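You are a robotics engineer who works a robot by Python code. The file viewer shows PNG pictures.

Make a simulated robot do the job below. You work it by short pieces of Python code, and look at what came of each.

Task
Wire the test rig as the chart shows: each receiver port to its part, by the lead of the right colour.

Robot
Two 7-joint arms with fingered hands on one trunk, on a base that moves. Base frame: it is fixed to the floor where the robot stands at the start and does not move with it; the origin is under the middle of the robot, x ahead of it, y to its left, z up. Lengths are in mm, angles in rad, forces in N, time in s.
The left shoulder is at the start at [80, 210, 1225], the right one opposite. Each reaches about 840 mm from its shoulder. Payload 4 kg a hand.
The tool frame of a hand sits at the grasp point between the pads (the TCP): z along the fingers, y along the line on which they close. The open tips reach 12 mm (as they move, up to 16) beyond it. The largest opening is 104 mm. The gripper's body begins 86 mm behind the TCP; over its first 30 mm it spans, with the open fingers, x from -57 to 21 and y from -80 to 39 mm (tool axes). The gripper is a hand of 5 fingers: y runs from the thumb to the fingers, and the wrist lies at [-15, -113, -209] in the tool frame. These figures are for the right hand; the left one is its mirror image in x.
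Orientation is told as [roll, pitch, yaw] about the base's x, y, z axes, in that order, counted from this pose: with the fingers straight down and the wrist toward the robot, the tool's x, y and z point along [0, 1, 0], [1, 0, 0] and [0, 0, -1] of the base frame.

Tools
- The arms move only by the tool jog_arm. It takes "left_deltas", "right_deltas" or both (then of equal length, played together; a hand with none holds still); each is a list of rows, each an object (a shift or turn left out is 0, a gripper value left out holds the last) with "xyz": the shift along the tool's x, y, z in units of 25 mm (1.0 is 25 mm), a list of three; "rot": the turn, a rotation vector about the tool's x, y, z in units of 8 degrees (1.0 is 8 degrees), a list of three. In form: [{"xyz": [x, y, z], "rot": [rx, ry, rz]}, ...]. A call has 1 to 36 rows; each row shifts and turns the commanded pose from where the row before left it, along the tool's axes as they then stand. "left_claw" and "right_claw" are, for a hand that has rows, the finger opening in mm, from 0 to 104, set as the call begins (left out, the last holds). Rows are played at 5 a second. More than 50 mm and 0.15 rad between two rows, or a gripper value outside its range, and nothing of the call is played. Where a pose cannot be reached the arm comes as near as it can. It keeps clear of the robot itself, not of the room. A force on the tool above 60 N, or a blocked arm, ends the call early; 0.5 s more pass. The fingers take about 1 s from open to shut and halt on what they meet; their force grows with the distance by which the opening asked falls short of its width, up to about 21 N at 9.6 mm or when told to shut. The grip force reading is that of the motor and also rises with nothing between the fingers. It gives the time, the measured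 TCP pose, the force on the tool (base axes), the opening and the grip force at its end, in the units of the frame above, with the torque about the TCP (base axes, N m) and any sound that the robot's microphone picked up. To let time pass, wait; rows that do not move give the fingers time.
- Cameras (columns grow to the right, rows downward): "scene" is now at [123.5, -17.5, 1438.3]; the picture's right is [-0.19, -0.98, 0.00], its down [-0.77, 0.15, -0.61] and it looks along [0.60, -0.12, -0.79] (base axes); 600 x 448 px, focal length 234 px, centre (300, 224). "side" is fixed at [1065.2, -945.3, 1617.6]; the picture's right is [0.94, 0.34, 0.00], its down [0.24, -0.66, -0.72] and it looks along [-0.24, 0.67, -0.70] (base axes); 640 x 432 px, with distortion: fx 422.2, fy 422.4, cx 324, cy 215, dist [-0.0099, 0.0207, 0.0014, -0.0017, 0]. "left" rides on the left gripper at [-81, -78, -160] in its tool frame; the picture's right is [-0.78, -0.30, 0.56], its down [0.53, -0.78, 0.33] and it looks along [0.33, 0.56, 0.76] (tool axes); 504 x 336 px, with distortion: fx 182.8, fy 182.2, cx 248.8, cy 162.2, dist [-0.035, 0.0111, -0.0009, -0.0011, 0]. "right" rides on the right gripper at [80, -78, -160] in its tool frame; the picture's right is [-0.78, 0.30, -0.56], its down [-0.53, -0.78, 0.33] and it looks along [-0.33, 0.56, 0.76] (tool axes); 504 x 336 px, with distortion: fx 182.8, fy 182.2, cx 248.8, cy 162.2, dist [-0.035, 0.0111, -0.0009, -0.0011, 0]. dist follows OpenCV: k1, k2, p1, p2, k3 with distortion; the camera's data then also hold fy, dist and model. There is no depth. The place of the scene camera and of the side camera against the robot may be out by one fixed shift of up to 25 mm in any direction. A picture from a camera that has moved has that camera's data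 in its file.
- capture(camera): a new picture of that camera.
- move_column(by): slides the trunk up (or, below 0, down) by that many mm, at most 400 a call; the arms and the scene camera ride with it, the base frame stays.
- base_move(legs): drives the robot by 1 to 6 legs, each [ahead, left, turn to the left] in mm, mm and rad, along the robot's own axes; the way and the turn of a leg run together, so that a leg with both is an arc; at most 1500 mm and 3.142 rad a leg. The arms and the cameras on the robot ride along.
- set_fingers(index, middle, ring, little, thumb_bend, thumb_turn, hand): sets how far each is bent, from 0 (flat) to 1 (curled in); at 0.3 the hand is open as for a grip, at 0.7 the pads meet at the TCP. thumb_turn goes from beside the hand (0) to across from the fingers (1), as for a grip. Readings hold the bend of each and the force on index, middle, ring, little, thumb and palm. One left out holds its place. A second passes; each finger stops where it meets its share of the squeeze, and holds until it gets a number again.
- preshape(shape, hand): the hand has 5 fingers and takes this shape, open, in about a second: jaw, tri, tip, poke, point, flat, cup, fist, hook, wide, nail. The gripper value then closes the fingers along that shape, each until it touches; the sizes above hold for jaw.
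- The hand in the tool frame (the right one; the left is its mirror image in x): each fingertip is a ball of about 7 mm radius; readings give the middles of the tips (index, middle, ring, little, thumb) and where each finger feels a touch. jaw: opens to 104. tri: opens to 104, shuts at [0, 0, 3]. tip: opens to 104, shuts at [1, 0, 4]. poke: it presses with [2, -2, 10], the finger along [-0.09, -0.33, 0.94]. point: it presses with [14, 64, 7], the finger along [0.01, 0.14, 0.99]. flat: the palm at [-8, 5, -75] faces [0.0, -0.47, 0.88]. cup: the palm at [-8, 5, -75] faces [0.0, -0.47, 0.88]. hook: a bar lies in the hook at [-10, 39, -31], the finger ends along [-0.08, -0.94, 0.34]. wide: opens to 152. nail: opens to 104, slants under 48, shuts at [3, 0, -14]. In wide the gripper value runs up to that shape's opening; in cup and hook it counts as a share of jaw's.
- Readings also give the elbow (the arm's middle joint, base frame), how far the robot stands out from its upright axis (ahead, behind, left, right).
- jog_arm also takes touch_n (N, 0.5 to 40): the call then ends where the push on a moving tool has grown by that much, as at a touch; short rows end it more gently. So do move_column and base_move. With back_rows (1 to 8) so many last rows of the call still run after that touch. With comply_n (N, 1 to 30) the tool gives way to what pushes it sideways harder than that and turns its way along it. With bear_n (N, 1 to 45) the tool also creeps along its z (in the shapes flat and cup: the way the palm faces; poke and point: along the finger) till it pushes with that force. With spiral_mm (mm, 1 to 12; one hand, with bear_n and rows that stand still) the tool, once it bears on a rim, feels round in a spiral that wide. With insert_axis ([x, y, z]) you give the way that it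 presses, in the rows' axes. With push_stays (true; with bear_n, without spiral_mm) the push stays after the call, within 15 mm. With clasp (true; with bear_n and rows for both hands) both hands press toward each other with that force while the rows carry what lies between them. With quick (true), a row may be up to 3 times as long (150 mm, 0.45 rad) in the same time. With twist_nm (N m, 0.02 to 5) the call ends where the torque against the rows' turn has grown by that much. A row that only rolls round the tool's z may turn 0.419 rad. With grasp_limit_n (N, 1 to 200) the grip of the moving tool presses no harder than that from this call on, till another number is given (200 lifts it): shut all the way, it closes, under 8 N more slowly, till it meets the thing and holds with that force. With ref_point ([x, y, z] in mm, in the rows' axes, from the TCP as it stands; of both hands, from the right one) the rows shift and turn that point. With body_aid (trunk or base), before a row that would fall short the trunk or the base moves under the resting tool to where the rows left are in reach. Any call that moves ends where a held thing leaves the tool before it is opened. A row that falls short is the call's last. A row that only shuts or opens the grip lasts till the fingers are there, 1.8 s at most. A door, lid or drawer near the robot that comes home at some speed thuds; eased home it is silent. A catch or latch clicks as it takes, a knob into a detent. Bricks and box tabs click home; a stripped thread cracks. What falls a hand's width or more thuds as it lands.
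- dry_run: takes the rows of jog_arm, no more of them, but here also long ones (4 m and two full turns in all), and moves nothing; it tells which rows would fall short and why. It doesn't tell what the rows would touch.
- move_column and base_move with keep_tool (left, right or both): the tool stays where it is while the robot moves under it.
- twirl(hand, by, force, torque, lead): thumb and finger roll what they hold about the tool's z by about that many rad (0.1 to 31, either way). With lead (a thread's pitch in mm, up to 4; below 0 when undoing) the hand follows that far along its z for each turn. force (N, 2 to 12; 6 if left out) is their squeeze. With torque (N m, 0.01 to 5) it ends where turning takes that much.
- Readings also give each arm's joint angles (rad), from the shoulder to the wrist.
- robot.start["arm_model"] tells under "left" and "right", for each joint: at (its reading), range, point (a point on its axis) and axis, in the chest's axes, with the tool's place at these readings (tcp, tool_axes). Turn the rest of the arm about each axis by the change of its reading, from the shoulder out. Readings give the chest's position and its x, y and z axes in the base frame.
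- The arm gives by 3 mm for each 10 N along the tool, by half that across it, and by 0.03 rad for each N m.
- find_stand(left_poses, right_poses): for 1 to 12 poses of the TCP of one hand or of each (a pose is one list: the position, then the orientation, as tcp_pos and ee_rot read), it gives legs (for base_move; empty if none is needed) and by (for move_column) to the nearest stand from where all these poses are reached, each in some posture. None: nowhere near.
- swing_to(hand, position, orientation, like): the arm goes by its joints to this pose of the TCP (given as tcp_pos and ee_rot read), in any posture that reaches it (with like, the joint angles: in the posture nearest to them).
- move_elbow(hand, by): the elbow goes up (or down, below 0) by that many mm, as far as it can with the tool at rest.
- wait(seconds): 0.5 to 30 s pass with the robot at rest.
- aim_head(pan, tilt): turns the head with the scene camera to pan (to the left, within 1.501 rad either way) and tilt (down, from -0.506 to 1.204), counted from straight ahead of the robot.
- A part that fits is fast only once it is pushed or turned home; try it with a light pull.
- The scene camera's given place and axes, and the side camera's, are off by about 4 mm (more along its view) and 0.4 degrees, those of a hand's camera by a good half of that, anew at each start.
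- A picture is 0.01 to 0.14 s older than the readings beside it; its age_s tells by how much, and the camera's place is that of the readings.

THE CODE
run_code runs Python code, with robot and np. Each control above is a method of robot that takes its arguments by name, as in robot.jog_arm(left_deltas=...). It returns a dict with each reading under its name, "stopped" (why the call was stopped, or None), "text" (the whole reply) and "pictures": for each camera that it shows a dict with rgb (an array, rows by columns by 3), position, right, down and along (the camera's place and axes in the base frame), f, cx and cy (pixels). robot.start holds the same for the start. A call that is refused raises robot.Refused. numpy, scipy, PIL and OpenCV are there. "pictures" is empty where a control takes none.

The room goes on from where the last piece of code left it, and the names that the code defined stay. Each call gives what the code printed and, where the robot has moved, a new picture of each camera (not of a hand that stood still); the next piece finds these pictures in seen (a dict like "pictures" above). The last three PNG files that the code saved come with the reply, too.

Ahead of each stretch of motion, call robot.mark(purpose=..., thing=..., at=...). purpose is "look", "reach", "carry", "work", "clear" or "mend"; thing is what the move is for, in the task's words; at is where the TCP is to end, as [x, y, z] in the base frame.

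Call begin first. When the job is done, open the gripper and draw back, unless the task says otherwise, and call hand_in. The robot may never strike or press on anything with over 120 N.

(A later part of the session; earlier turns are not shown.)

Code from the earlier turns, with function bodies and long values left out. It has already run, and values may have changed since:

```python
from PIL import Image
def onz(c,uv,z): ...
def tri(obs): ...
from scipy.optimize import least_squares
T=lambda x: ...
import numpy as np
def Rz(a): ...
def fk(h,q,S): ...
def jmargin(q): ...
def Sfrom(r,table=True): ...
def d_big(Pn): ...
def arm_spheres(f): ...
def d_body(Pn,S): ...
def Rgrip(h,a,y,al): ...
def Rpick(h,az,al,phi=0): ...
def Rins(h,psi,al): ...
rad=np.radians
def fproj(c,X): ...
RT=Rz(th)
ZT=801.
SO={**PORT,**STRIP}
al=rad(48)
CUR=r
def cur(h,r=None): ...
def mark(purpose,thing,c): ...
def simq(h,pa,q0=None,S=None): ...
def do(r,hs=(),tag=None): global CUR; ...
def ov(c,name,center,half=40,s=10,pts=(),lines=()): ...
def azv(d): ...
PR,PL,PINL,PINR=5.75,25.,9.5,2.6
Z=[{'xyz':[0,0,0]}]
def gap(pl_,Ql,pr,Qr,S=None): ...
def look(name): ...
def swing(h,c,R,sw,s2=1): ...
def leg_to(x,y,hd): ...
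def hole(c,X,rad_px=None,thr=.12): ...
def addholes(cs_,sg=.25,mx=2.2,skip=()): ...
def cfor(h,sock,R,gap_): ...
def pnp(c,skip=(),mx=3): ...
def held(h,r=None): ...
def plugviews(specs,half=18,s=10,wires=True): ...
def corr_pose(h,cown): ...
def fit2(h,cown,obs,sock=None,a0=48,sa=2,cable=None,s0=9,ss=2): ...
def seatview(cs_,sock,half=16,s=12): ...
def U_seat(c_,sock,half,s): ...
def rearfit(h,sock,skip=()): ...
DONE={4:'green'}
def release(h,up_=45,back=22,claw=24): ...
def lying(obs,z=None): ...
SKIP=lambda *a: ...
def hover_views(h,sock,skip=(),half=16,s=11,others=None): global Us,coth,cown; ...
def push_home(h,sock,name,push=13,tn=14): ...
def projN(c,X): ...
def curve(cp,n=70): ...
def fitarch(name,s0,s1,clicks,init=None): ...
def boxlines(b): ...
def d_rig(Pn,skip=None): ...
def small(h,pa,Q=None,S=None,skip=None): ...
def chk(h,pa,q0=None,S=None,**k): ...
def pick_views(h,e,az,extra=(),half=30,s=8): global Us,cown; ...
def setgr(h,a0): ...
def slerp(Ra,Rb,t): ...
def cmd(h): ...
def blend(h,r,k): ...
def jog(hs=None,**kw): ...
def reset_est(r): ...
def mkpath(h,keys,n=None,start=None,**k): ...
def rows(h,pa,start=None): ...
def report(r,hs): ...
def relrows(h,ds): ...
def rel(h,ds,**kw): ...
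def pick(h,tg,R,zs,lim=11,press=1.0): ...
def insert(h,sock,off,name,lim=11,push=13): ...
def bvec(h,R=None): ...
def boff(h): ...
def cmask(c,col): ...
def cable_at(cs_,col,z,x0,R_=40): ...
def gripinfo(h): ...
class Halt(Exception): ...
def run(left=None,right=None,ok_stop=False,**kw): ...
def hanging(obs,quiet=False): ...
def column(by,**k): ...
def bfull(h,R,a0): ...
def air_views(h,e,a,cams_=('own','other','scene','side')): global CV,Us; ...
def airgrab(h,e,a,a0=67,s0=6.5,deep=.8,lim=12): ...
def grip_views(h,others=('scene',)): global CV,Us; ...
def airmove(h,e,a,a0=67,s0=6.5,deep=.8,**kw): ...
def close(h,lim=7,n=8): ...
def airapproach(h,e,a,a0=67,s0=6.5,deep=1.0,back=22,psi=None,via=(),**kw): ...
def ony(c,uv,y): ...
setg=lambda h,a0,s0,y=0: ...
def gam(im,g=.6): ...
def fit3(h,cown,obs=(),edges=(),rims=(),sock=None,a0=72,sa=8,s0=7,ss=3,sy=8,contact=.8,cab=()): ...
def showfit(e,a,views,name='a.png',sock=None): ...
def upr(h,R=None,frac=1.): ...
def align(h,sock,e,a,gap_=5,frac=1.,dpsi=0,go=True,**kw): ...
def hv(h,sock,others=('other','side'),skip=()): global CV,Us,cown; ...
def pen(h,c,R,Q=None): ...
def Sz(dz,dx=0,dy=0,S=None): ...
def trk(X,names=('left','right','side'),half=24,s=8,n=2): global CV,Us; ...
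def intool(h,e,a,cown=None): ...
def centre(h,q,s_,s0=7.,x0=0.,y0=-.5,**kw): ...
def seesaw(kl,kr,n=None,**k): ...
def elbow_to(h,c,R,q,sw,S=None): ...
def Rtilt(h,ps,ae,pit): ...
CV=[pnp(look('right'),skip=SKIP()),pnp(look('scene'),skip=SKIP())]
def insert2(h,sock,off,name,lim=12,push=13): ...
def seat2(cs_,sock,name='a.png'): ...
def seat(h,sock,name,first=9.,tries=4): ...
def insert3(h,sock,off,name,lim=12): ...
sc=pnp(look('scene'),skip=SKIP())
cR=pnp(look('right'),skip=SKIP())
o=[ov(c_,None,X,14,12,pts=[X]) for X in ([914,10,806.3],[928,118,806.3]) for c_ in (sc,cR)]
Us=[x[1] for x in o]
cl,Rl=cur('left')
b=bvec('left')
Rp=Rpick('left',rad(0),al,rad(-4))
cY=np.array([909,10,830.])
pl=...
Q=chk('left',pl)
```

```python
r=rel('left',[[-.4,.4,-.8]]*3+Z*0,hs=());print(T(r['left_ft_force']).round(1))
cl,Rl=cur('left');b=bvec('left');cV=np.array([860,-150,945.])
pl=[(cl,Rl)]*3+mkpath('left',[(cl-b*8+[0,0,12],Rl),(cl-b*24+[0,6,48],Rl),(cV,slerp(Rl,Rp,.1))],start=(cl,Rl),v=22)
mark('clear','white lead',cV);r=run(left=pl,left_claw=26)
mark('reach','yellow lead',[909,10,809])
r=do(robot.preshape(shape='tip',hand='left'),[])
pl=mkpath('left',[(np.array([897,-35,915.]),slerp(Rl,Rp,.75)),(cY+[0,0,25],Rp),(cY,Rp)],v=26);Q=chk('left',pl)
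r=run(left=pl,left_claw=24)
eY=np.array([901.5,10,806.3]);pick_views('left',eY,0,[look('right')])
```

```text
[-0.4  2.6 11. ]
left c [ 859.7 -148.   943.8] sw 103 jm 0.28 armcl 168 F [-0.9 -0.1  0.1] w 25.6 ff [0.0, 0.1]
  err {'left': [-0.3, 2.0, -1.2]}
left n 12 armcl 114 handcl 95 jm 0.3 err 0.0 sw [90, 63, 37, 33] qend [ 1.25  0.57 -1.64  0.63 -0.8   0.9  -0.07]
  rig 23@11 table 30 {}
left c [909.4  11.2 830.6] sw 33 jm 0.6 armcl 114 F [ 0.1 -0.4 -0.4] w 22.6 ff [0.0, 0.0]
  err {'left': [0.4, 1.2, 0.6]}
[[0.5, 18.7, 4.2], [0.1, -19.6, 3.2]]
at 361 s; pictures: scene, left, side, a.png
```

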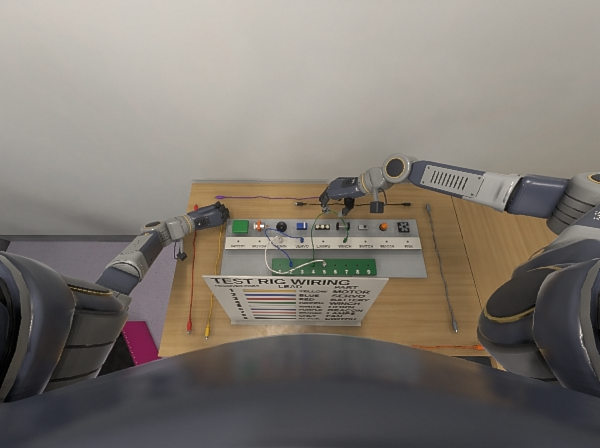

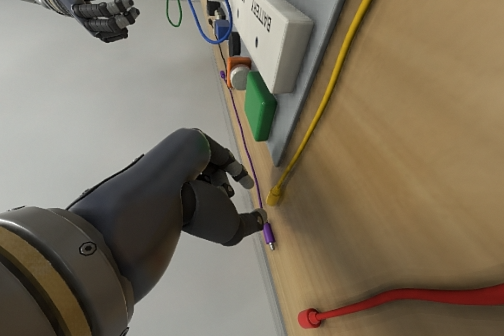

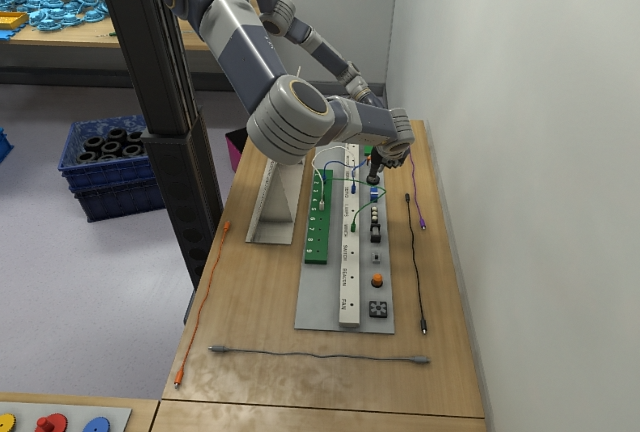

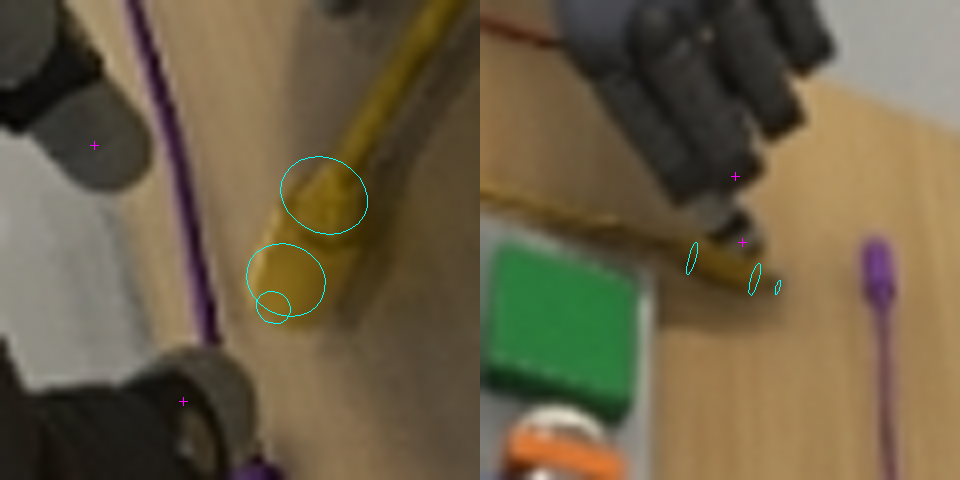

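```python
cR=pnp(look('right'),skip=SKIP())
eY,azY=lying([(cown,Us[0](324,211),Us[0](291,293)),(cR,Us[1](212,257),Us[1](273,279))],806.3)
cY=eY+azv(azY)*7.5;print(cY)
Rp=Rpick('left',rad(azY),al,rad(-4))
r=pick('left',cY[:2],Rp,ZT,lim=11)
setgr('left',48)
```

```text
right holes 6 shift [-1.2  0.4  0.1] [6.5 0.6 0.2] rms 0.16
rear [903.1  11.2 805.7] az 0.1 res [ 1.3 -1.1 -0.4 -0.7  2.2 -2.4  2.7 -2.8 -1.1]
[910.57  11.24 805.74]
NOTE ['stopped in row 12 (left hand): touch']
touch True dz 8.0 dxy [-0.6  0.3] [0.0, 0.0, 0.0, 0.1, 1.2, 0.1]
left c [911.3  10.5 807.2] sw 34 jm 0.43 armcl 95 F [-0.9  0.3  3.4] w 6.7 ff [10.4, 10.2]
  tips [[-0.6, 9.1, 3.8], [8.7, -1.8, -57.8], [1.3, -12.7, 2.9]] touch [[-1.4, 4.8, 5.7], None, None, None, [-0.8, -7.2, 3.8]] [10.4, 0.0, 0.0, 0.0, 10.2, 0.1]
  tip z [6.53 7.05]
at 366 s; pictures: scene, left, side
```

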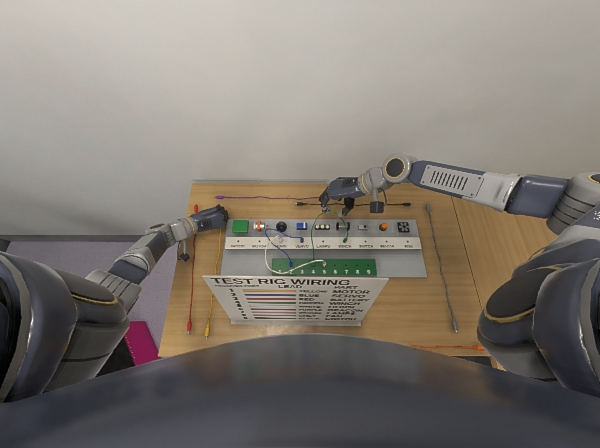

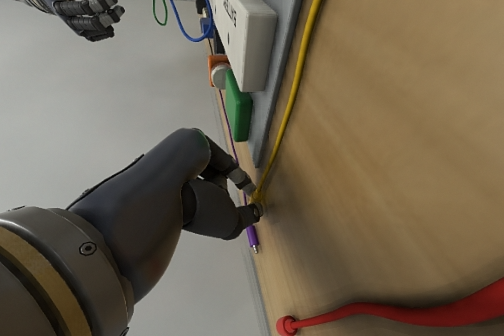

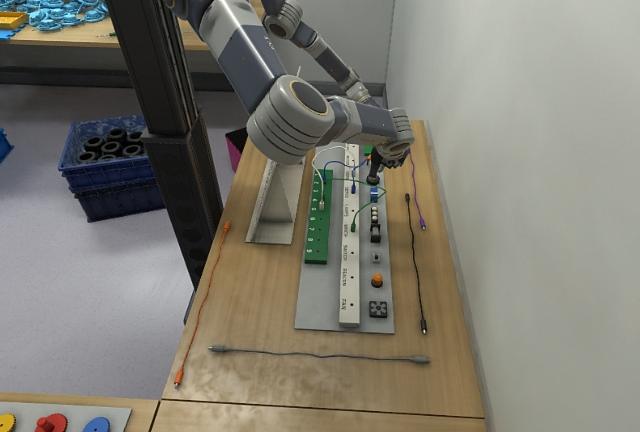

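```python
cl,Rl=cmd('left');R2=Rz(rad(-25))@Rl;end=np.array([962,-258,1226.])
p1=mkpath('left',[(cl+[2,1,22],Rl),(np.array([932,22,1000.]),Rl),(np.array([962,22,1190.]),slerp(Rl,R2,.25)),(np.array([972,10,1228.]),slerp(Rl,R2,.35))],v=19,ramp=2)
p2=mkpath('left',[(np.array([972,-70,1230.]),slerp(Rl,R2,.6)),(end,R2)],start=p1[-1],v=12,ramp=3)
Q=chk('left',p1+p2);print(len(p1),len(p2),gap(p1+p2,Q,[cur('right')],[np.array(CUR['right_joint angles'])]))
mark('carry','yellow lead',end)
r=run(left=p1);gripinfo('left')
trk([890,15,840],names=('right','side','scene'),half=40,s=5,n=1)
```

```text
left n 51 armcl 99 handcl 66 jm 0.36 err 0.0 sw [34, 49, 74, 82, 87, 94] qend [ 0.8   1.52 -1.72  1.66 -0.9   0.52  1.25]
  rig 11@0 table 13 {}
25 26 187
left c [ 971.1   10.7 1228.7] sw 80 jm 0.49 armcl 168 F [ 0.8  0.2 -0.2] w 7.9 ff [4.2, 4.2]
  err {'left': [-0.9, 0.7, 0.7]}
  tips [[-0.6, 9.1, 3.8], [8.6, -3.3, -56.6], [1.5, -13.3, 2.4]] touch [[-2.2, 3.3, 4.7], None, None, None, [-0.6, -8.3, 3.9]] [4.2, 0.0, 0.0, 0.0, 4.2, 0.0]
at 373 s; pictures: scene, left, side, a.png
```

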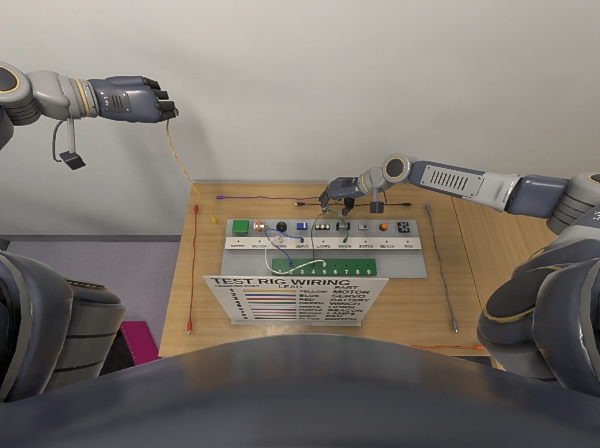

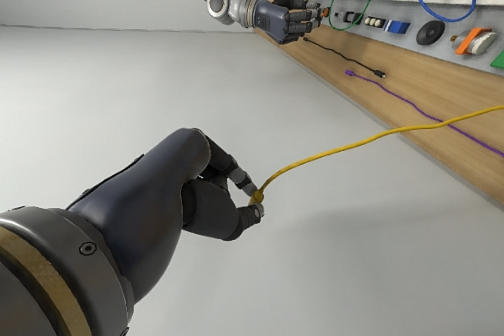

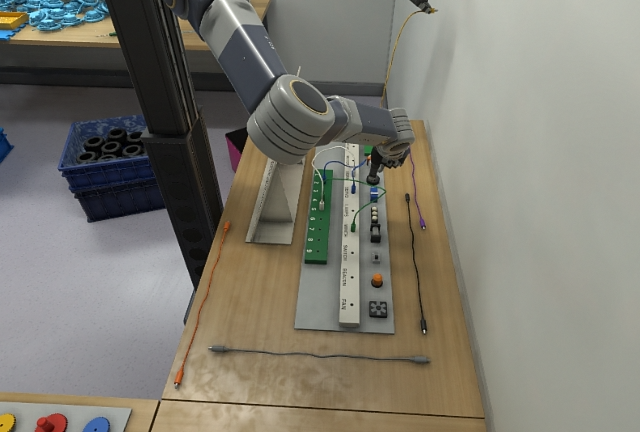

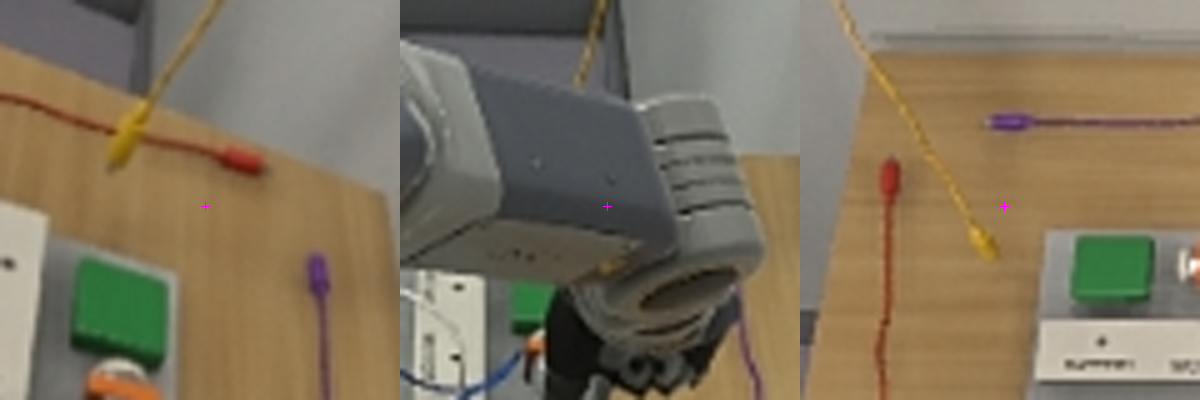

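```python
trk([850,20,865],names=('right','scene'),half=14,s=12,n=2)
```

```text
at 376 s; pictures: a.png
```

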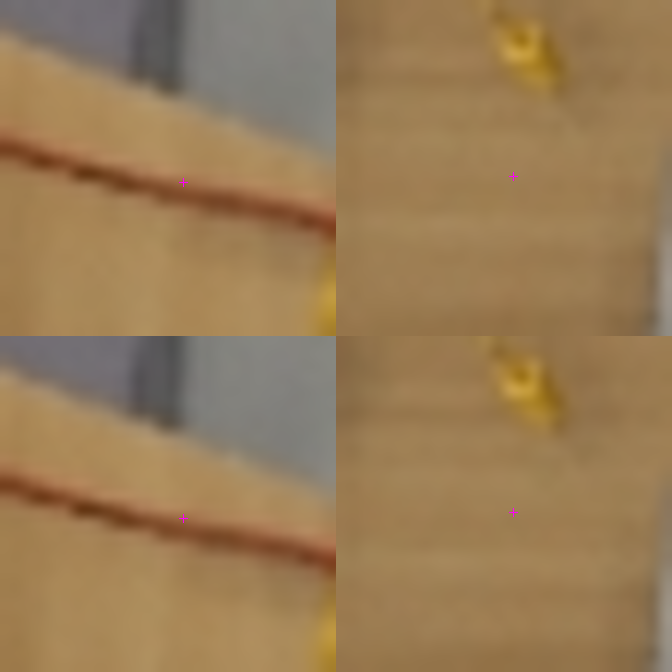

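```python
X,rs_=tri([(CV[1],Us[1](182,48)),(CV[0],Us[0](345,270))]);print(T(X).round(0),rs_)
end=np.array([985,-262,1232.])
p2=mkpath('left',[(np.array([985,-70,1240.]),slerp(Rl,R2,.6)),(np.array([987,-200,1240.]),slerp(Rl,R2,.9)),(end,R2)],v=11,ramp=4)
cr,Rr=cmd('right');RG=Rins('right',rad(62),rad(76))
pr=mkpath('right',[(np.array([925,-345,950.]),RG)],n=len(p2)-8)
Ql=chk('left',p2);Qr=chk('right',pr);print(gap(p2,Ql,pr,Qr))
mark('carry','yellow lead',end)
r=run(left=p2,right=pr,right_claw=28);gripinfo('left')
trk([905,-225,855],names=('right','scene','side'),half=30,s=6,n=2)
```

```text
[894.  28. 855.] [1.8, 1.8]
left n 29 armcl 91 handcl 50 jm 0.51 err 0.0 sw [81, 84, 86, 88, 91, 92] qend [ 0.74  1.51 -1.69  1.57 -0.88  0.57  1.23]
  rig 410@28 table 429 {}
right n 21 armcl 73 handcl 44 jm 0.49 err 0.0 sw [92, 92, 91, 91, 91, 90] qend [ 0.57  1.07 -1.89  1.04  2.01 -0.68 -0.87]
  rig 139@12 table 155 {}
144
left c [ 983.8 -261.4 1231.5] sw 94 jm 0.63 armcl 96 F [-0.1  0.  -0.5] w 7.9 ff [4.1, 4.0]
right c [ 924.4 -345.   949. ] sw 90 jm 0.68 armcl 75 F [ 0.1 -0.2 -0.5] w 28.2 ff [0.0, 0.1]
  err {'left': [-1.2, 0.6, -0.5], 'right': [-0.6, -0.0, -1.0]}
  tips [[-0.6, 9.1, 3.8], [8.6, -3.3, -56.6], [1.5, -13.3, 2.4]] touch [[-2.0, 3.9, 5.1], None, None, None, [-1.7, -7.6, 3.4]] [4.1, 0.0, 0.1, 0.0, 4.0, 0.0]
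at 384 s; pictures: scene, right, left, side, a.png
```

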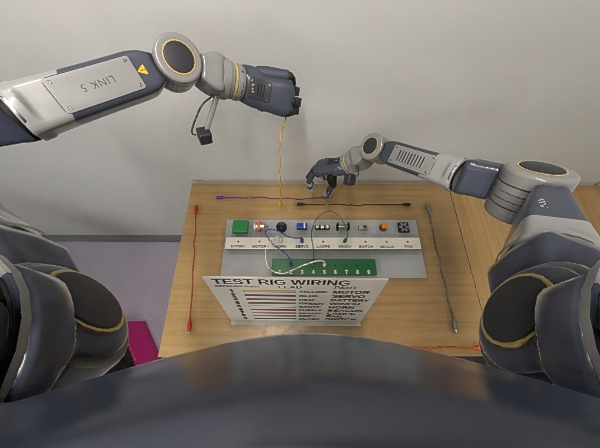

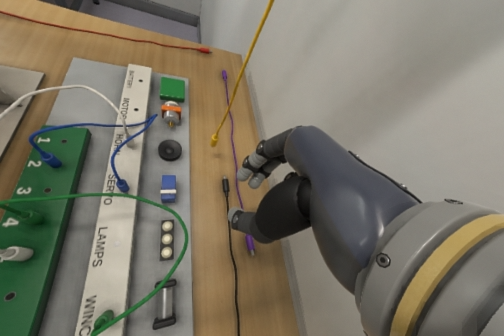

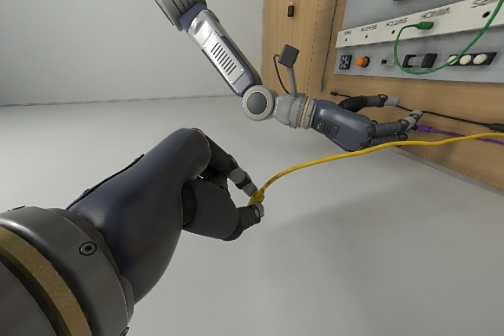

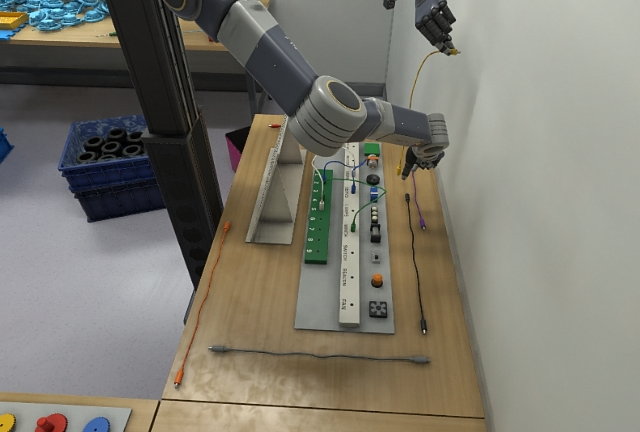

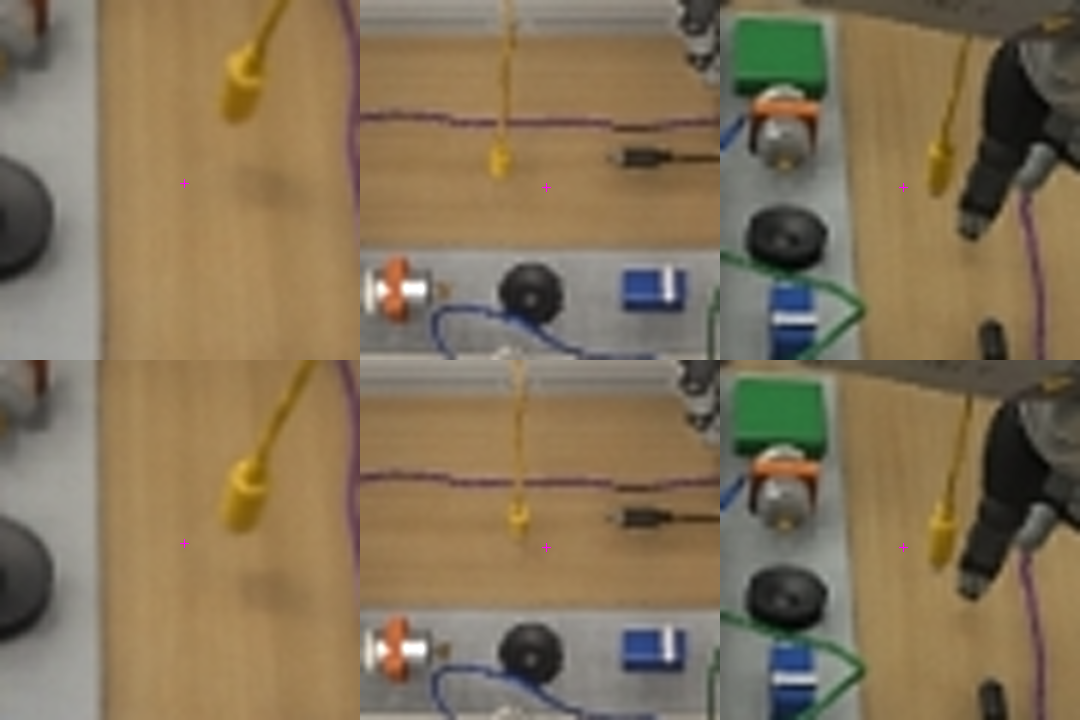

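```python
X,rs_=tri([(CV[0],Us[0](246,125)),(CV[1],Us[1](158,156)),(CV[2],Us[2](223,165))]);X=T(X);print(X.round(1),rs_)
dz=X[2]-(ZT+PL+PINL)+2.5;print(dz)
cl,Rl=cmd('left');r=run(left=mkpath('left',[(cl-[0,0,dz],Rl)],v=5,ramp=1.5)+[(cl-[0,0,dz],Rl)]*3)
trk([915,-215,830],names=('right','scene','side'),half=24,s=8,n=2)
```

```text
[ 924.6 -206.7  857.3] [2.2, 0.8, 1.6]
24.255403978687355
left c [ 984.5 -262.7 1208.4] sw 93 jm 0.69 armcl 96 F [ 0.7  0.4 -0.1] w 7.9 ff [4.1, 4.0]
  err {'left': [0.1, -1.0, 0.9]}
at 388 s; pictures: scene, left, side, a.png
```

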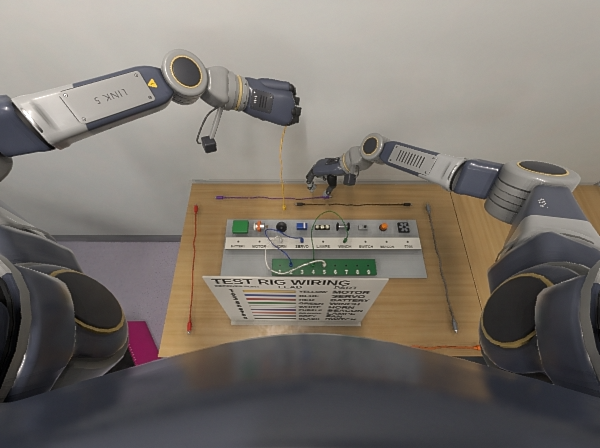

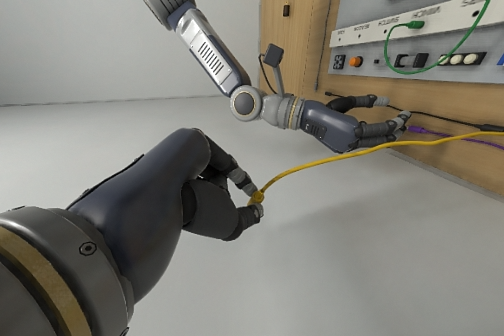

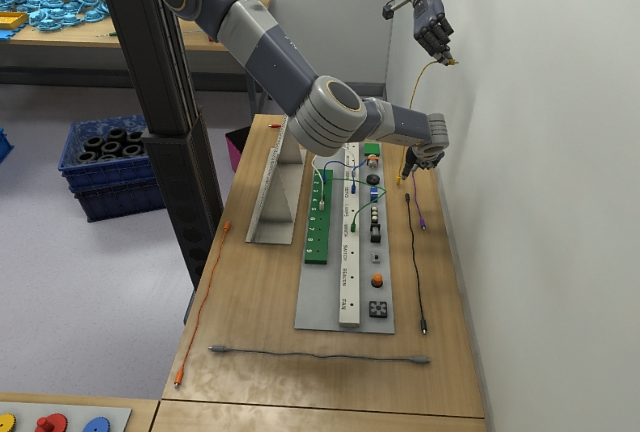

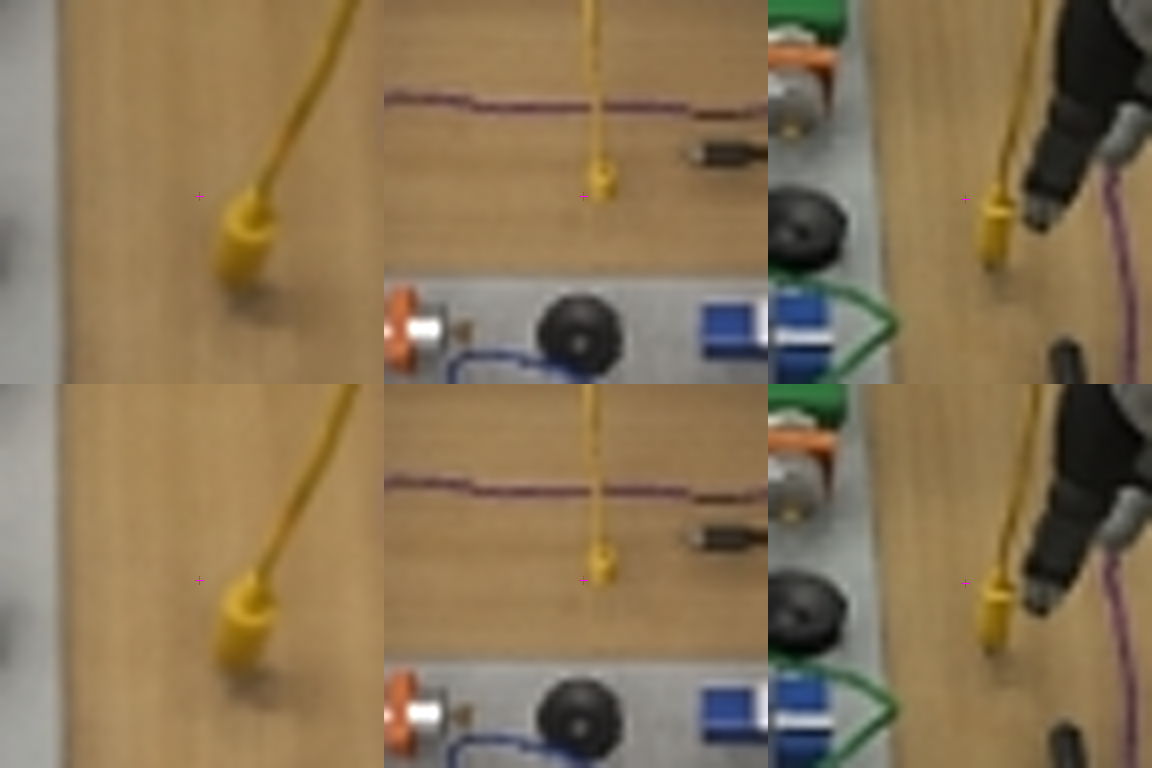

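```python
e,a=hanging([(CV[0],Us[0](250,223),Us[0](238,265),.4),(CV[1],Us[1](217,176),None,.5),(CV[2],Us[2](231,210),Us[2](224,255),.5)]);print(e+a*(PL+PINL))
y=Rins('right',rad(62),0)[:,1];R2=Rgrip('right',a,y,rad(76));b=bfull('right',R2,76);tg=e+a*6.5
mark('reach','yellow lead',tg)
r=airapproach('right',e,a,a0=76,psi=62,deep=.3,via=[(tg-b*36+[0,-18,48],R2)])
air_views('right',e,a,('own','scene','side'));print(np.array(CUR['right_fingertips'])[[0,1,4]])
```

```text
rear [ 926.  -223.   832.1] a [ 0.08  0.11 -0.99] res [-0.   0.2 -0.2 -0.1 -0.2 -0.7 -0.5 -0.1  0.3  0.2  0.1  0.1]
[ 928.67 -219.09  797.96]
right n 15 armcl 52 handcl 16 jm -0.01 err 0.0 sw [85, 81, 80, 80, 81] qend [-0.11  0.75 -1.34  0.25  2.33 -0.64 -1.54]
  rig 45@14 table 34 {}
  gap 121
right c [ 927.8 -222.3  826. ] sw 80 jm 0.26 armcl 70 F [ 1.1 -0.4 -0.4] w 28.5 ff [0.0, 0.1]
  err {'right': [1.8, 0.3, 0.4]}
[[  7.9  21.5   3.5]
 [ -7.8  21.4   4. ]
 [  0.2 -21.5   2.8]]
at 392 s; pictures: scene, right, side, a.png
```

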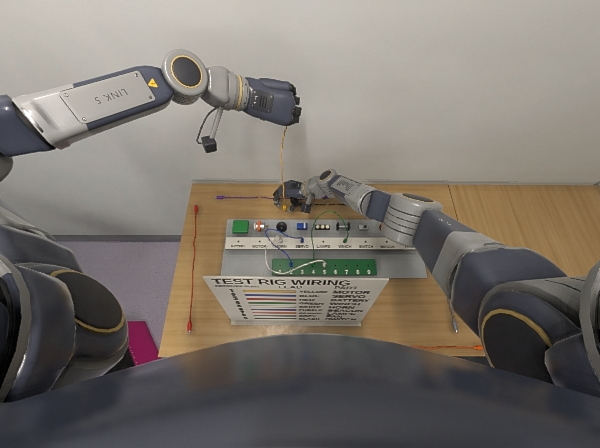

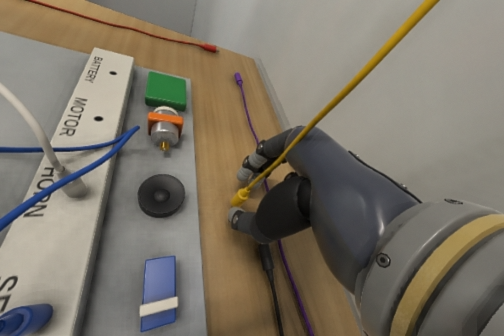

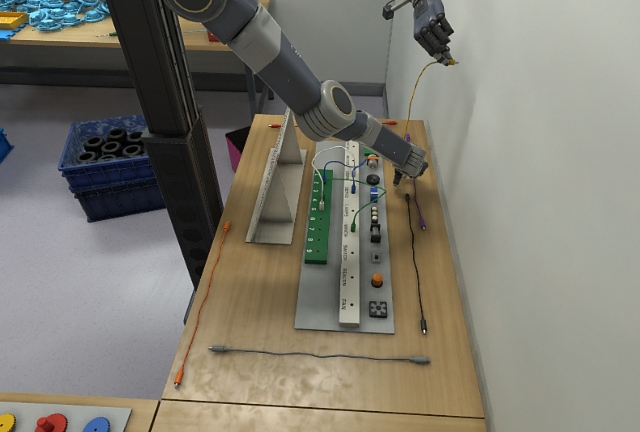

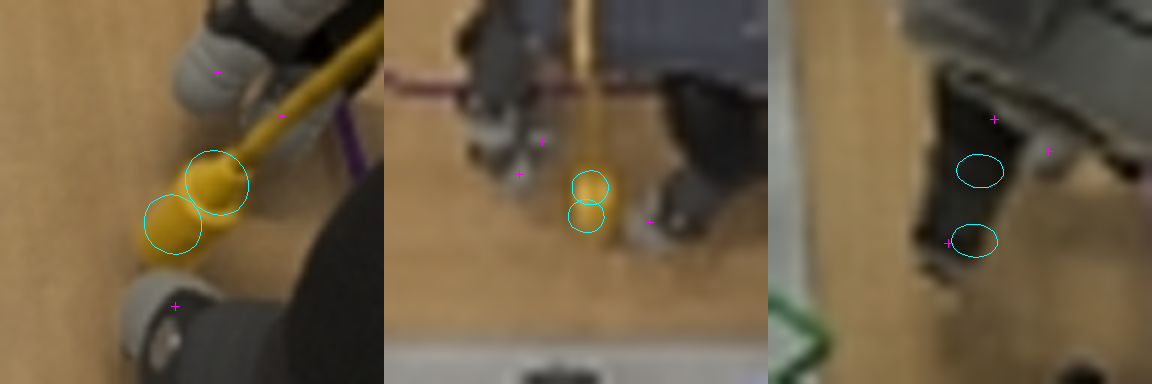

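```python
def standing(obs,zs=None,sz=1.):
    def un(x):
        a=np.array([x[3],x[4],-1.]);return x[:3],a/np.linalg.norm(a)
    def res(x):
        e,a=un(x);o=[]
        for c,u0,u1,sg in obs:
            if u0 is not None: o+=list((fproj(c,RT@e)-u0)/sg)
            if u1 is not None: o+=list((fproj(c,RT@(e+a*PL))-u1)/sg)
        return np.array(o+[x[3]/.5,x[4]/.5,((e+a*(PL+PINL))[2]-zs)/sz])
    c,u0,_,_=obs[0];s=least_squares(res,np.r_[T(onz(c,u0,zs+34)),0,0]);e,a=un(s.x)
    print('rear',e.round(1),'a',a.round(3),'res',s.fun.round(1));return e,a
e2,a2=standing([(CV[0],Us[0](211,193),Us[0](167,239),.3),(CV[1],Us[1](207,190),None,.6)],ZT)
q,s_=intool('right',e2,a2)
r=centre('right',q,s_,hs=())
r=close('right',7)
cR=look('right');cc,R=cur('right');im,U=ov(cR,'c.png',cc,20,12);Us=[U]
```

```text
rear [ 923.  -226.3  835.1] a [ 0.08  0.08 -0.99] res [ 0.  -0.2  0.  -0.   1.2  0.3  0.2  0.2 -0.2]
  axis at fingertip level: xy [ 2.7 -4.8] s 9.3 alpha 75 ay -2
right c [ 922.4 -225.1  828.5] sw 80 jm 0.34 armcl 69 F [ 0.7 -0.7 -0.4] w 3.8 ff [5.3, 5.8]
  tips [[8.8, 9.9, 4.1], [-9.6, 6.1, 2.9], [0.0, -10.3, 2.8]] touch [[5.9, 5.0, 2.8], [-4.2, 2.9, 6.8], None, None, [0.9, -5.5, 4.2]] [5.3, 1.4, 0.0, 0.0, 5.8, 0.0]
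at 395 s; pictures: scene, right, side, c.png
```

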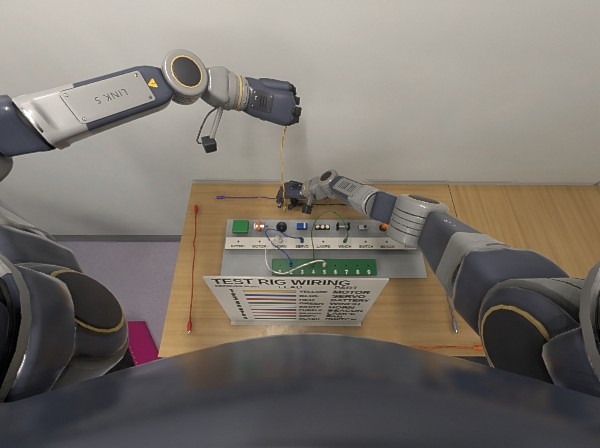

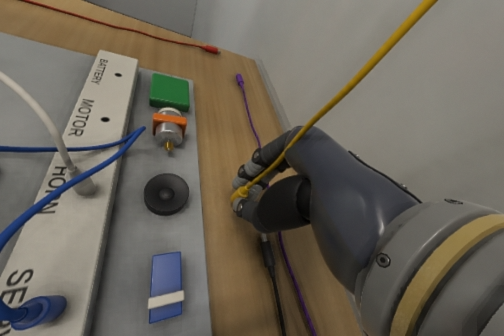

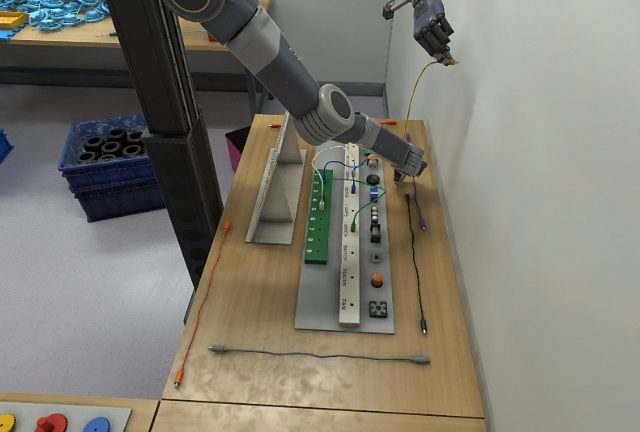

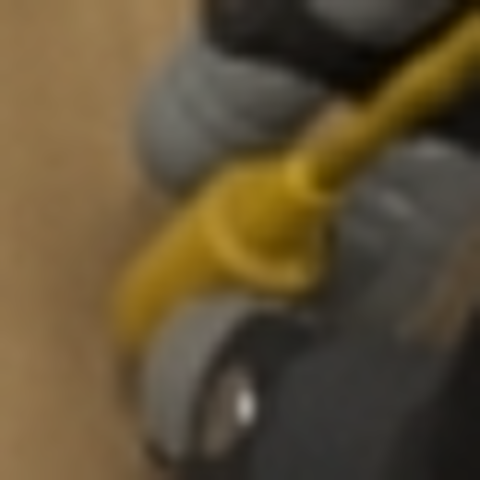

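```python
e,a=fit3('right',cR,obs=[(cR,Us[0](264,227),0,.4)],edges=[(cR,Us[0](195,198),.3),(cR,Us[0](140,255),.3)],rims=[(cR,Us[0](112,310),PL,.4)],cab=[(cR,Us[0](320,182),.5)],a0=78,sa=4,s0=7,ss=1.5,sy=4)
cl,Rl=cmd('left');cr,Rr=cmd('right')
for psl,psr,pit in ((25,45,0),(40,60,0),(35,60,15)):
    RLl=Rins('left',rad(psl),rad(44));cLl=np.array([905,-110,838.]);RRh=Rtilt('right',psr,80,pit);cRh=np.array([885,-165+pit*2.5,1168.+pit*.8])
    print(psl,psr,pit)
    pl=mkpath('left',[(np.array([975,-150,1160.]),slerp(Rl,RLl,.15)),(np.array([940,-30,1030.]),slerp(Rl,RLl,.55)),(cLl+[5,25,60],slerp(Rl,RLl,.95)),(cLl,RLl)],v=22)
    pr=mkpath('right',[(cr+[-5,-15,45],Rr),(np.array([895,-275,990.]),slerp(Rr,RRh,.5)),(cRh+[0,-40,-35],RRh),(cRh,RRh)],n=len(pl))
    Ql=chk('left',pl);Qr=chk('right',pr);print('gap',gap(pl,Ql,pr,Qr),[int(np.linalg.norm(a_[0]-b_[0])) for a_,b_ in zip(pl,pr)][::3],Ql[:,1].max().round(2),Qr[:,1].max().round(2))
```

```text
right alpha 77.5 ay -0.1 s 6.0 rear(tool) [ 3.2  0.1 -2. ] a [ 0.05  0.12 -0.99] tip-hole  sd [0.7 0.8 1. ] 
  res [ 0.2 -0.1  0.4 -0.3  0.4  0.2  1.   0.8  0.4 -0.7 -0.1 -0. ]
25 45 0
left n 26 armcl 88 handcl 52 jm -0.0 err 0.3 sw [92, 85, 80, 79, 80, 84] qend [ 0.44  0.72 -1.81  0.03 -0.22  1.15  1.83]
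  rig 27@25 table 28 {}
right n 26 armcl 70 handcl 53 jm -0.01 err 16.5 sw [79, 87, 115, 152, 156, 150] qend [-0.09  2.08 -2.44  1.59  1.74 -0.18  0.93]
  rig 48@0 table 41 {}
gap 151 [380, 321, 270, 246, 244, 233, 228, 267, 328] 1.46 2.09
40 60 0
left n 26 armcl 65 handcl 42 jm 0.09 err 34.1 sw [92, 86, 84, 84, 87, 88] qend [ 0.45  0.79 -1.88  0.12 -0.35  1.26  1.83]
  rig 31@25 table 28 {}
right n 26 armcl 70 handcl 53 jm 0.34 err 0.0 sw [79, 87, 102, 115, 120, 119] qend [ 0.16  1.76 -1.99  1.49  1.85 -0.51  0.23]
  rig 48@0 table 41 {}
gap 151 [380, 321, 270, 246, 244, 233, 228, 267, 328] 1.46 1.76
35 60 15
left n 26 armcl 81 handcl 45 jm 0.06 err 22.9 sw [92, 86, 83, 83, 85, 87] qend [ 0.46  0.77 -1.86  0.09 -0.31  1.22  1.83]
  rig 29@25 table 28 {}
right n 26 armcl 70 handcl 53 jm 0.22 err 0.0 sw [79, 86, 92, 109, 140, 143] qend [ 0.01  1.95 -2.34  1.57  2.13  0.06  0.15]
  rig 48@0 table 41 {}
gap 150 [380, 318, 265, 242, 237, 221, 214, 262, 335] 1.46 1.95
at 395 s; pictures: none, as the robot has not moved
```

```python
qr=np.array(CUR['right_joint angles']);ql=np.array(CUR['left_joint angles']);S=Sfrom(CUR);res_=[]
for ps in (30,45,60,80):
  for ae in (80,95):
    for pit in (0,15,40):
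        RRh=Rtilt('right',ps,ae,pit);cRh=np.array([778,-155+pit*3.2,1185.+pit*.6])
        pr=mkpath('right',[(cr+[-5,-15,45],Rr),(np.array([850,-275,1010.]),slerp(Rr,RRh,.5)),(cRh+[5,-40,-35],RRh),(cRh,RRh)],v=40)
        Q=simq('right',pr);f=fk('right',Q[-1],S);Pn,rs=arm_spheres(f)
        res_.append((round(float(Q[:,1].max()),2),ps,ae,pit,round(float(jmargin(Q).min()),2),int((d_big(Pn)-rs).min()),int((d_body(Pn[4:],S)-rs[4:]).min()),Q[-1].round(2).tolist()))
for x in sorted(res_): print(x)
for psl in (25,45,65,85):
    RLl=Rins('left',rad(psl),rad(44));cLl=np.array([790,-100,858.])
    pl=mkpath('left',[(np.array([955,-140,1160.]),slerp(Rl,RLl,.15)),(np.array([870,-10,1030.]),slerp(Rl,RLl,.55)),(cLl+[10,25,60],slerp(Rl,RLl,.95)),(cLl,RLl)],v=30);print(psl);chk('left',pl)
```

```text
(1.11, 30, 95, 0, 0.22, 177, 68, [-0.16, 1.11, -1.32, 1.85, 0.5, -1.78, 1.14])
(1.22, 45, 80, 40, -0.01, 135, 65, [-0.07, 1.11, -1.75, 1.82, 2.87, 1.03, -1.51])
(1.23, 45, 95, 0, 0.4, 196, 85, [-0.02, 1.23, -1.44, 1.9, 0.67, -1.53, 0.99])
(1.25, 30, 95, 15, 0.27, 142, 208, [1.43, 1.25, -2.29, 1.82, 1.76, 0.05, -0.71])
(1.28, 60, 95, 40, -0.01, 129, 69, [-0.01, 0.92, -1.63, 1.82, 2.87, 0.93, -1.97])
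(1.29, 30, 80, 40, 0.01, 133, 21, [-0.29, 1.09, -1.7, 1.75, 2.86, 1.42, -1.44])
(1.3, 80, 80, 40, 0.4, 193, 141, [0.12, 1.3, -1.8, 1.6, 1.97, 0.0, -0.54])
(1.33, 45, 80, 0, 0.35, 197, 122, [0.18, 1.33, -1.54, 1.91, 0.89, -1.18, 1.07])
(1.34, 45, 95, 40, -0.01, 138, 23, [-0.28, 1.09, -1.68, 1.76, 2.87, 1.36, -1.68])
(1.37, 80, 95, 15, 0.4, 197, 134, [0.18, 1.32, -1.6, 1.86, 0.89, -0.78, 0.44])
(1.38, 30, 95, 40, -0.01, 142, -10, [-0.51, 1.08, -1.59, 1.61, 2.87, 1.68, -1.62])
(1.41, 60, 95, 0, 0.27, 188, 107, [0.09, 1.41, -1.57, 1.9, 0.89, -1.21, 0.82])
(1.46, 60, 80, 40, 0.08, 157, 117, [-0.02, 1.46, -2.0, 1.78, 2.78, 0.67, -1.08])
(1.55, 80, 95, 40, 0.25, 179, 134, [-0.02, 1.55, -2.05, 1.74, 2.61, 0.51, -1.06])
(1.63, 80, 80, 15, 0.4, 182, 151, [0.18, 1.63, -1.86, 1.71, 1.69, -0.36, 0.08])
(1.68, 30, 80, 15, -0.01, 116, 96, [0.26, 1.67, -2.56, 2.11, 2.82, 0.96, -0.61])
(1.7, 45, 95, 15, 0.0, 120, 94, [0.22, 1.7, -2.56, 2.12, 2.86, 0.96, -0.9])
(1.7, 60, 80, 0, 0.24, 195, 150, [0.19, 1.7, -1.81, 1.84, 1.28, -0.7, 0.84])
(1.72, 80, 80, 0, 0.4, 173, 148, [0.18, 1.72, -1.84, 1.69, 1.84, -0.62, 0.05])
(1.73, 80, 95, 0, 0.34, 192, 142, [0.14, 1.73, -1.81, 1.84, 1.29, -0.72, 0.46])
(1.95, 45, 80, 15, 0.0, 198, 113, [-0.06, 1.95, -2.55, 1.9, 2.84, 0.58, -0.36])
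(2.1, 30, 80, 0, -0.01, 200, 119, [0.19, 2.1, -2.57, 1.92, 2.87, 0.25, -0.22])
(2.13, 60, 95, 15, -0.01, 218, 94, [-0.09, 2.13, -2.57, 1.9, 2.8, 0.44, -0.5])
(2.17, 60, 80, 15, -0.01, 239, 77, [-0.26, 2.17, -2.52, 1.88, 2.87, 0.36, -0.27])
25
left n 23 armcl 94 handcl 53 jm 0.28 err 0.0 sw [88, 82, 76, 75, 75, 72] qend [ 1.23  0.8  -2.26  0.88 -0.42  0.8   1.85]
  rig 27@22 table 48 {}
45
left n 22 armcl 94 handcl 53 jm 0.35 err 0.0 sw [90, 86, 83, 84, 85, 84] qend [ 0.89  0.82 -2.17  0.61 -0.45  1.11  1.79]
  rig 27@21 table 48 {}
65
left n 22 armcl 93 handcl 53 jm 0.17 err 0.0 sw [91, 88, 88, 91, 95, 97] qend [ 0.49  0.8  -2.07  0.2  -0.47  1.44  1.64]
  rig 20@21 table 48 {}
85
left n 22 armcl 52 handcl 53 jm 0.01 err 19.2 sw [91, 89, 92, 96, 103, 108] qend [ 0.26  0.81 -2.07  0.05 -0.55  1.62  1.51]
  rig 13@21 table 48 {}
at 395 s; pictures: none, as the robot has not moved
```

```python
RRh=Rtilt('right',45,82,0);cRh=np.array([772,-152,1172.]);RLl=Rins('left',rad(35),rad(43));cLl=np.array([790,-98,856.])
pl=mkpath('left',[(np.array([955,-140,1160.]),slerp(Rl,RLl,.15)),(np.array([870,-10,1030.]),slerp(Rl,RLl,.55)),(cLl+[10,25,55],slerp(Rl,RLl,.95)),(cLl,RLl)],v=22,ramp=2)
pr=mkpath('right',[(cr+[-5,-15,45],Rr),(np.array([850,-275,1010.]),slerp(Rr,RRh,.5)),(cRh+[5,-40,-35],RRh),(cRh,RRh)],n=len(pl)-2)
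Ql=chk('left',pl);Qr=chk('right',pr);g=gap(pl,Ql,pr,Qr);print('gap',g,[int(np.linalg.norm(a_[0]-b_[0])) for a_,b_ in zip(pl,pr)][::3],Ql[:,1].max().round(2),Qr[:,1].max().round(2))
assert g>40 and Qr[:,1].max()<1.7
mark('carry','yellow lead',cLl)
r=run(left=pl,right=pr,grasp_limit_n=11,left_claw=0,right_claw=0);gripinfo('left');gripinfo('right')
```

```text
left n 28 armcl 93 handcl 52 jm 0.33 err 0.0 sw [90, 85, 80, 79, 80, 78] qend [ 1.04  0.8  -2.2   0.71 -0.43  0.99  1.82]
  rig 24@27 table 45 {}
right n 26 armcl 71 handcl 52 jm -0.01 err 97.7 sw [79, 89, 143, 154, 159, 159] qend [-0.03  2.16 -2.58  1.82  2.86  0.1  -0.22]
  rig 48@0 table 41 {}
gap 118 [380, 318, 268, 245, 250, 253, 237, 239, 285] 1.46 2.16
Traceback (most recent call last):
  File "code183", line 5, in <module>
    assert g>40 and Qr[:,1].max()<1.7
           ^^^^^^^^^^^^^^^^^^^^^^^^^^
AssertionError
at 395 s; pictures: none, as the robot has not moved
```

```python
res_=[]
for ps in (30,45,60):
  for ae in (88,98):
    for fr in (.5,.9):
      for via in ((850,-275,1010),(810,-290,990),(870,-330,1040)):
        RRh=Rtilt('right',ps,ae,0);cRh=np.array([790,-152,1172.])
        pr=mkpath('right',[(cr+[-5,-15,45],slerp(Rr,RRh,fr*.2)),(np.array(via,float),slerp(Rr,RRh,fr)),(cRh+[5,-40,-35],RRh),(cRh,RRh)],n=26)
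        Q=simq('right',pr);ds=[];db=[]
        for q_ in Q[::3]:
            Pn,rs=arm_spheres(fk('right',q_,S));ds.append((d_big(Pn)-rs).min());db.append((d_body(Pn[4:],S)-rs[4:]).min())
        res_.append((round(float(Q[:,1].max()),2),ps,ae,fr,via,round(float(jmargin(Q).min()),2),round(float(Q[:,5].max()),2),int(min(ds)),int(min(db)),Q[-1].round(2).tolist()))
for x in sorted(res_)[:20]: print(x)
```

```text
(1.27, 30, 98, 0.9, (870, -330, 1040), 0.19, 0.03, 71, 75, [-0.16, 1.18, -1.42, 1.79, 0.54, -1.73, 1.18])
(1.35, 30, 98, 0.9, (810, -290, 990), -0.01, 0.84, 14, 80, [0.56, 1.15, -2.57, 1.76, 2.87, 0.84, -1.29])
(1.35, 45, 88, 0.9, (850, -275, 1010), 0.15, 0.04, 71, 79, [0.09, 1.26, -1.51, 1.86, 0.77, -1.32, 1.01])
(1.37, 30, 98, 0.9, (850, -275, 1010), -0.0, 0.84, 23, 79, [0.66, 1.21, -2.57, 1.85, 2.84, 0.84, -1.32])
(1.38, 30, 88, 0.9, (810, -290, 990), -0.01, 0.92, 22, 79, [0.7, 1.2, -2.58, 2.06, 2.85, 0.92, -1.27])
(1.39, 45, 98, 0.9, (810, -290, 990), -0.01, 0.93, 32, 80, [0.62, 1.26, -2.58, 2.08, 2.87, 0.93, -1.5])
(1.4, 45, 98, 0.9, (850, -275, 1010), 0.17, 0.04, 71, 79, [-0.04, 1.37, -1.59, 1.85, 0.73, -1.42, 1.09])
(1.48, 30, 98, 0.5, (810, -290, 990), -0.01, 0.93, 39, 79, [0.67, 1.29, -2.58, 2.0, 2.87, 0.93, -1.34])
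(1.57, 30, 88, 0.9, (850, -275, 1010), 0.17, 0.06, 46, 79, [-0.03, 1.57, -1.74, 1.86, 0.86, -1.3, 1.53])
(1.62, 60, 88, 0.9, (870, -330, 1040), 0.19, -0.09, 71, 79, [0.13, 1.62, -1.78, 1.83, 1.09, -0.86, 0.89])
(1.63, 60, 88, 0.5, (870, -330, 1040), 0.31, -0.18, 71, 79, [0.13, 1.62, -1.78, 1.83, 1.09, -0.85, 0.89])
(1.66, 30, 98, 0.5, (850, -275, 1010), -0.01, 0.94, 71, 70, [1.28, 1.06, -2.57, 2.24, 2.87, 0.94, -1.96])
(2.14, 45, 88, 0.5, (850, -275, 1010), -0.01, 0.31, 71, 79, [0.04, 2.14, -2.58, 1.76, 2.85, 0.06, -0.34])
(2.14, 45, 98, 0.5, (850, -275, 1010), -0.01, 0.34, 71, 79, [0.26, 2.14, -2.57, 1.92, 2.86, 0.22, -0.63])
(2.14, 45, 98, 0.5, (870, -330, 1040), -0.01, 0.3, 71, 79, [0.25, 2.14, -2.57, 1.88, 2.84, 0.18, -0.6])
(2.14, 60, 98, 0.5, (850, -275, 1010), -0.01, 0.3, 71, 79, [0.0, 2.14, -2.58, 1.75, 2.85, 0.06, -0.62])
(2.15, 30, 88, 0.5, (850, -275, 1010), -0.01, 0.37, 71, 79, [0.32, 2.15, -2.57, 1.97, 2.87, 0.24, -0.37])
(2.15, 45, 88, 0.5, (870, -330, 1040), -0.01, 0.25, 71, 79, [-0.02, 2.15, -2.57, 1.65, 2.75, -0.06, -0.19])
(2.15, 45, 88, 0.9, (810, -290, 990), -0.01, 0.43, 71, 79, [0.04, 2.15, -2.58, 1.77, 2.86, 0.06, -0.35])
(2.15, 60, 98, 0.9, (870, -330, 1040), -0.01, 0.26, 71, 80, [0.01, 2.15, -2.58, 1.78, 2.87, 0.08, -0.65])
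at 395 s; pictures: none, as the robot has not moved
```

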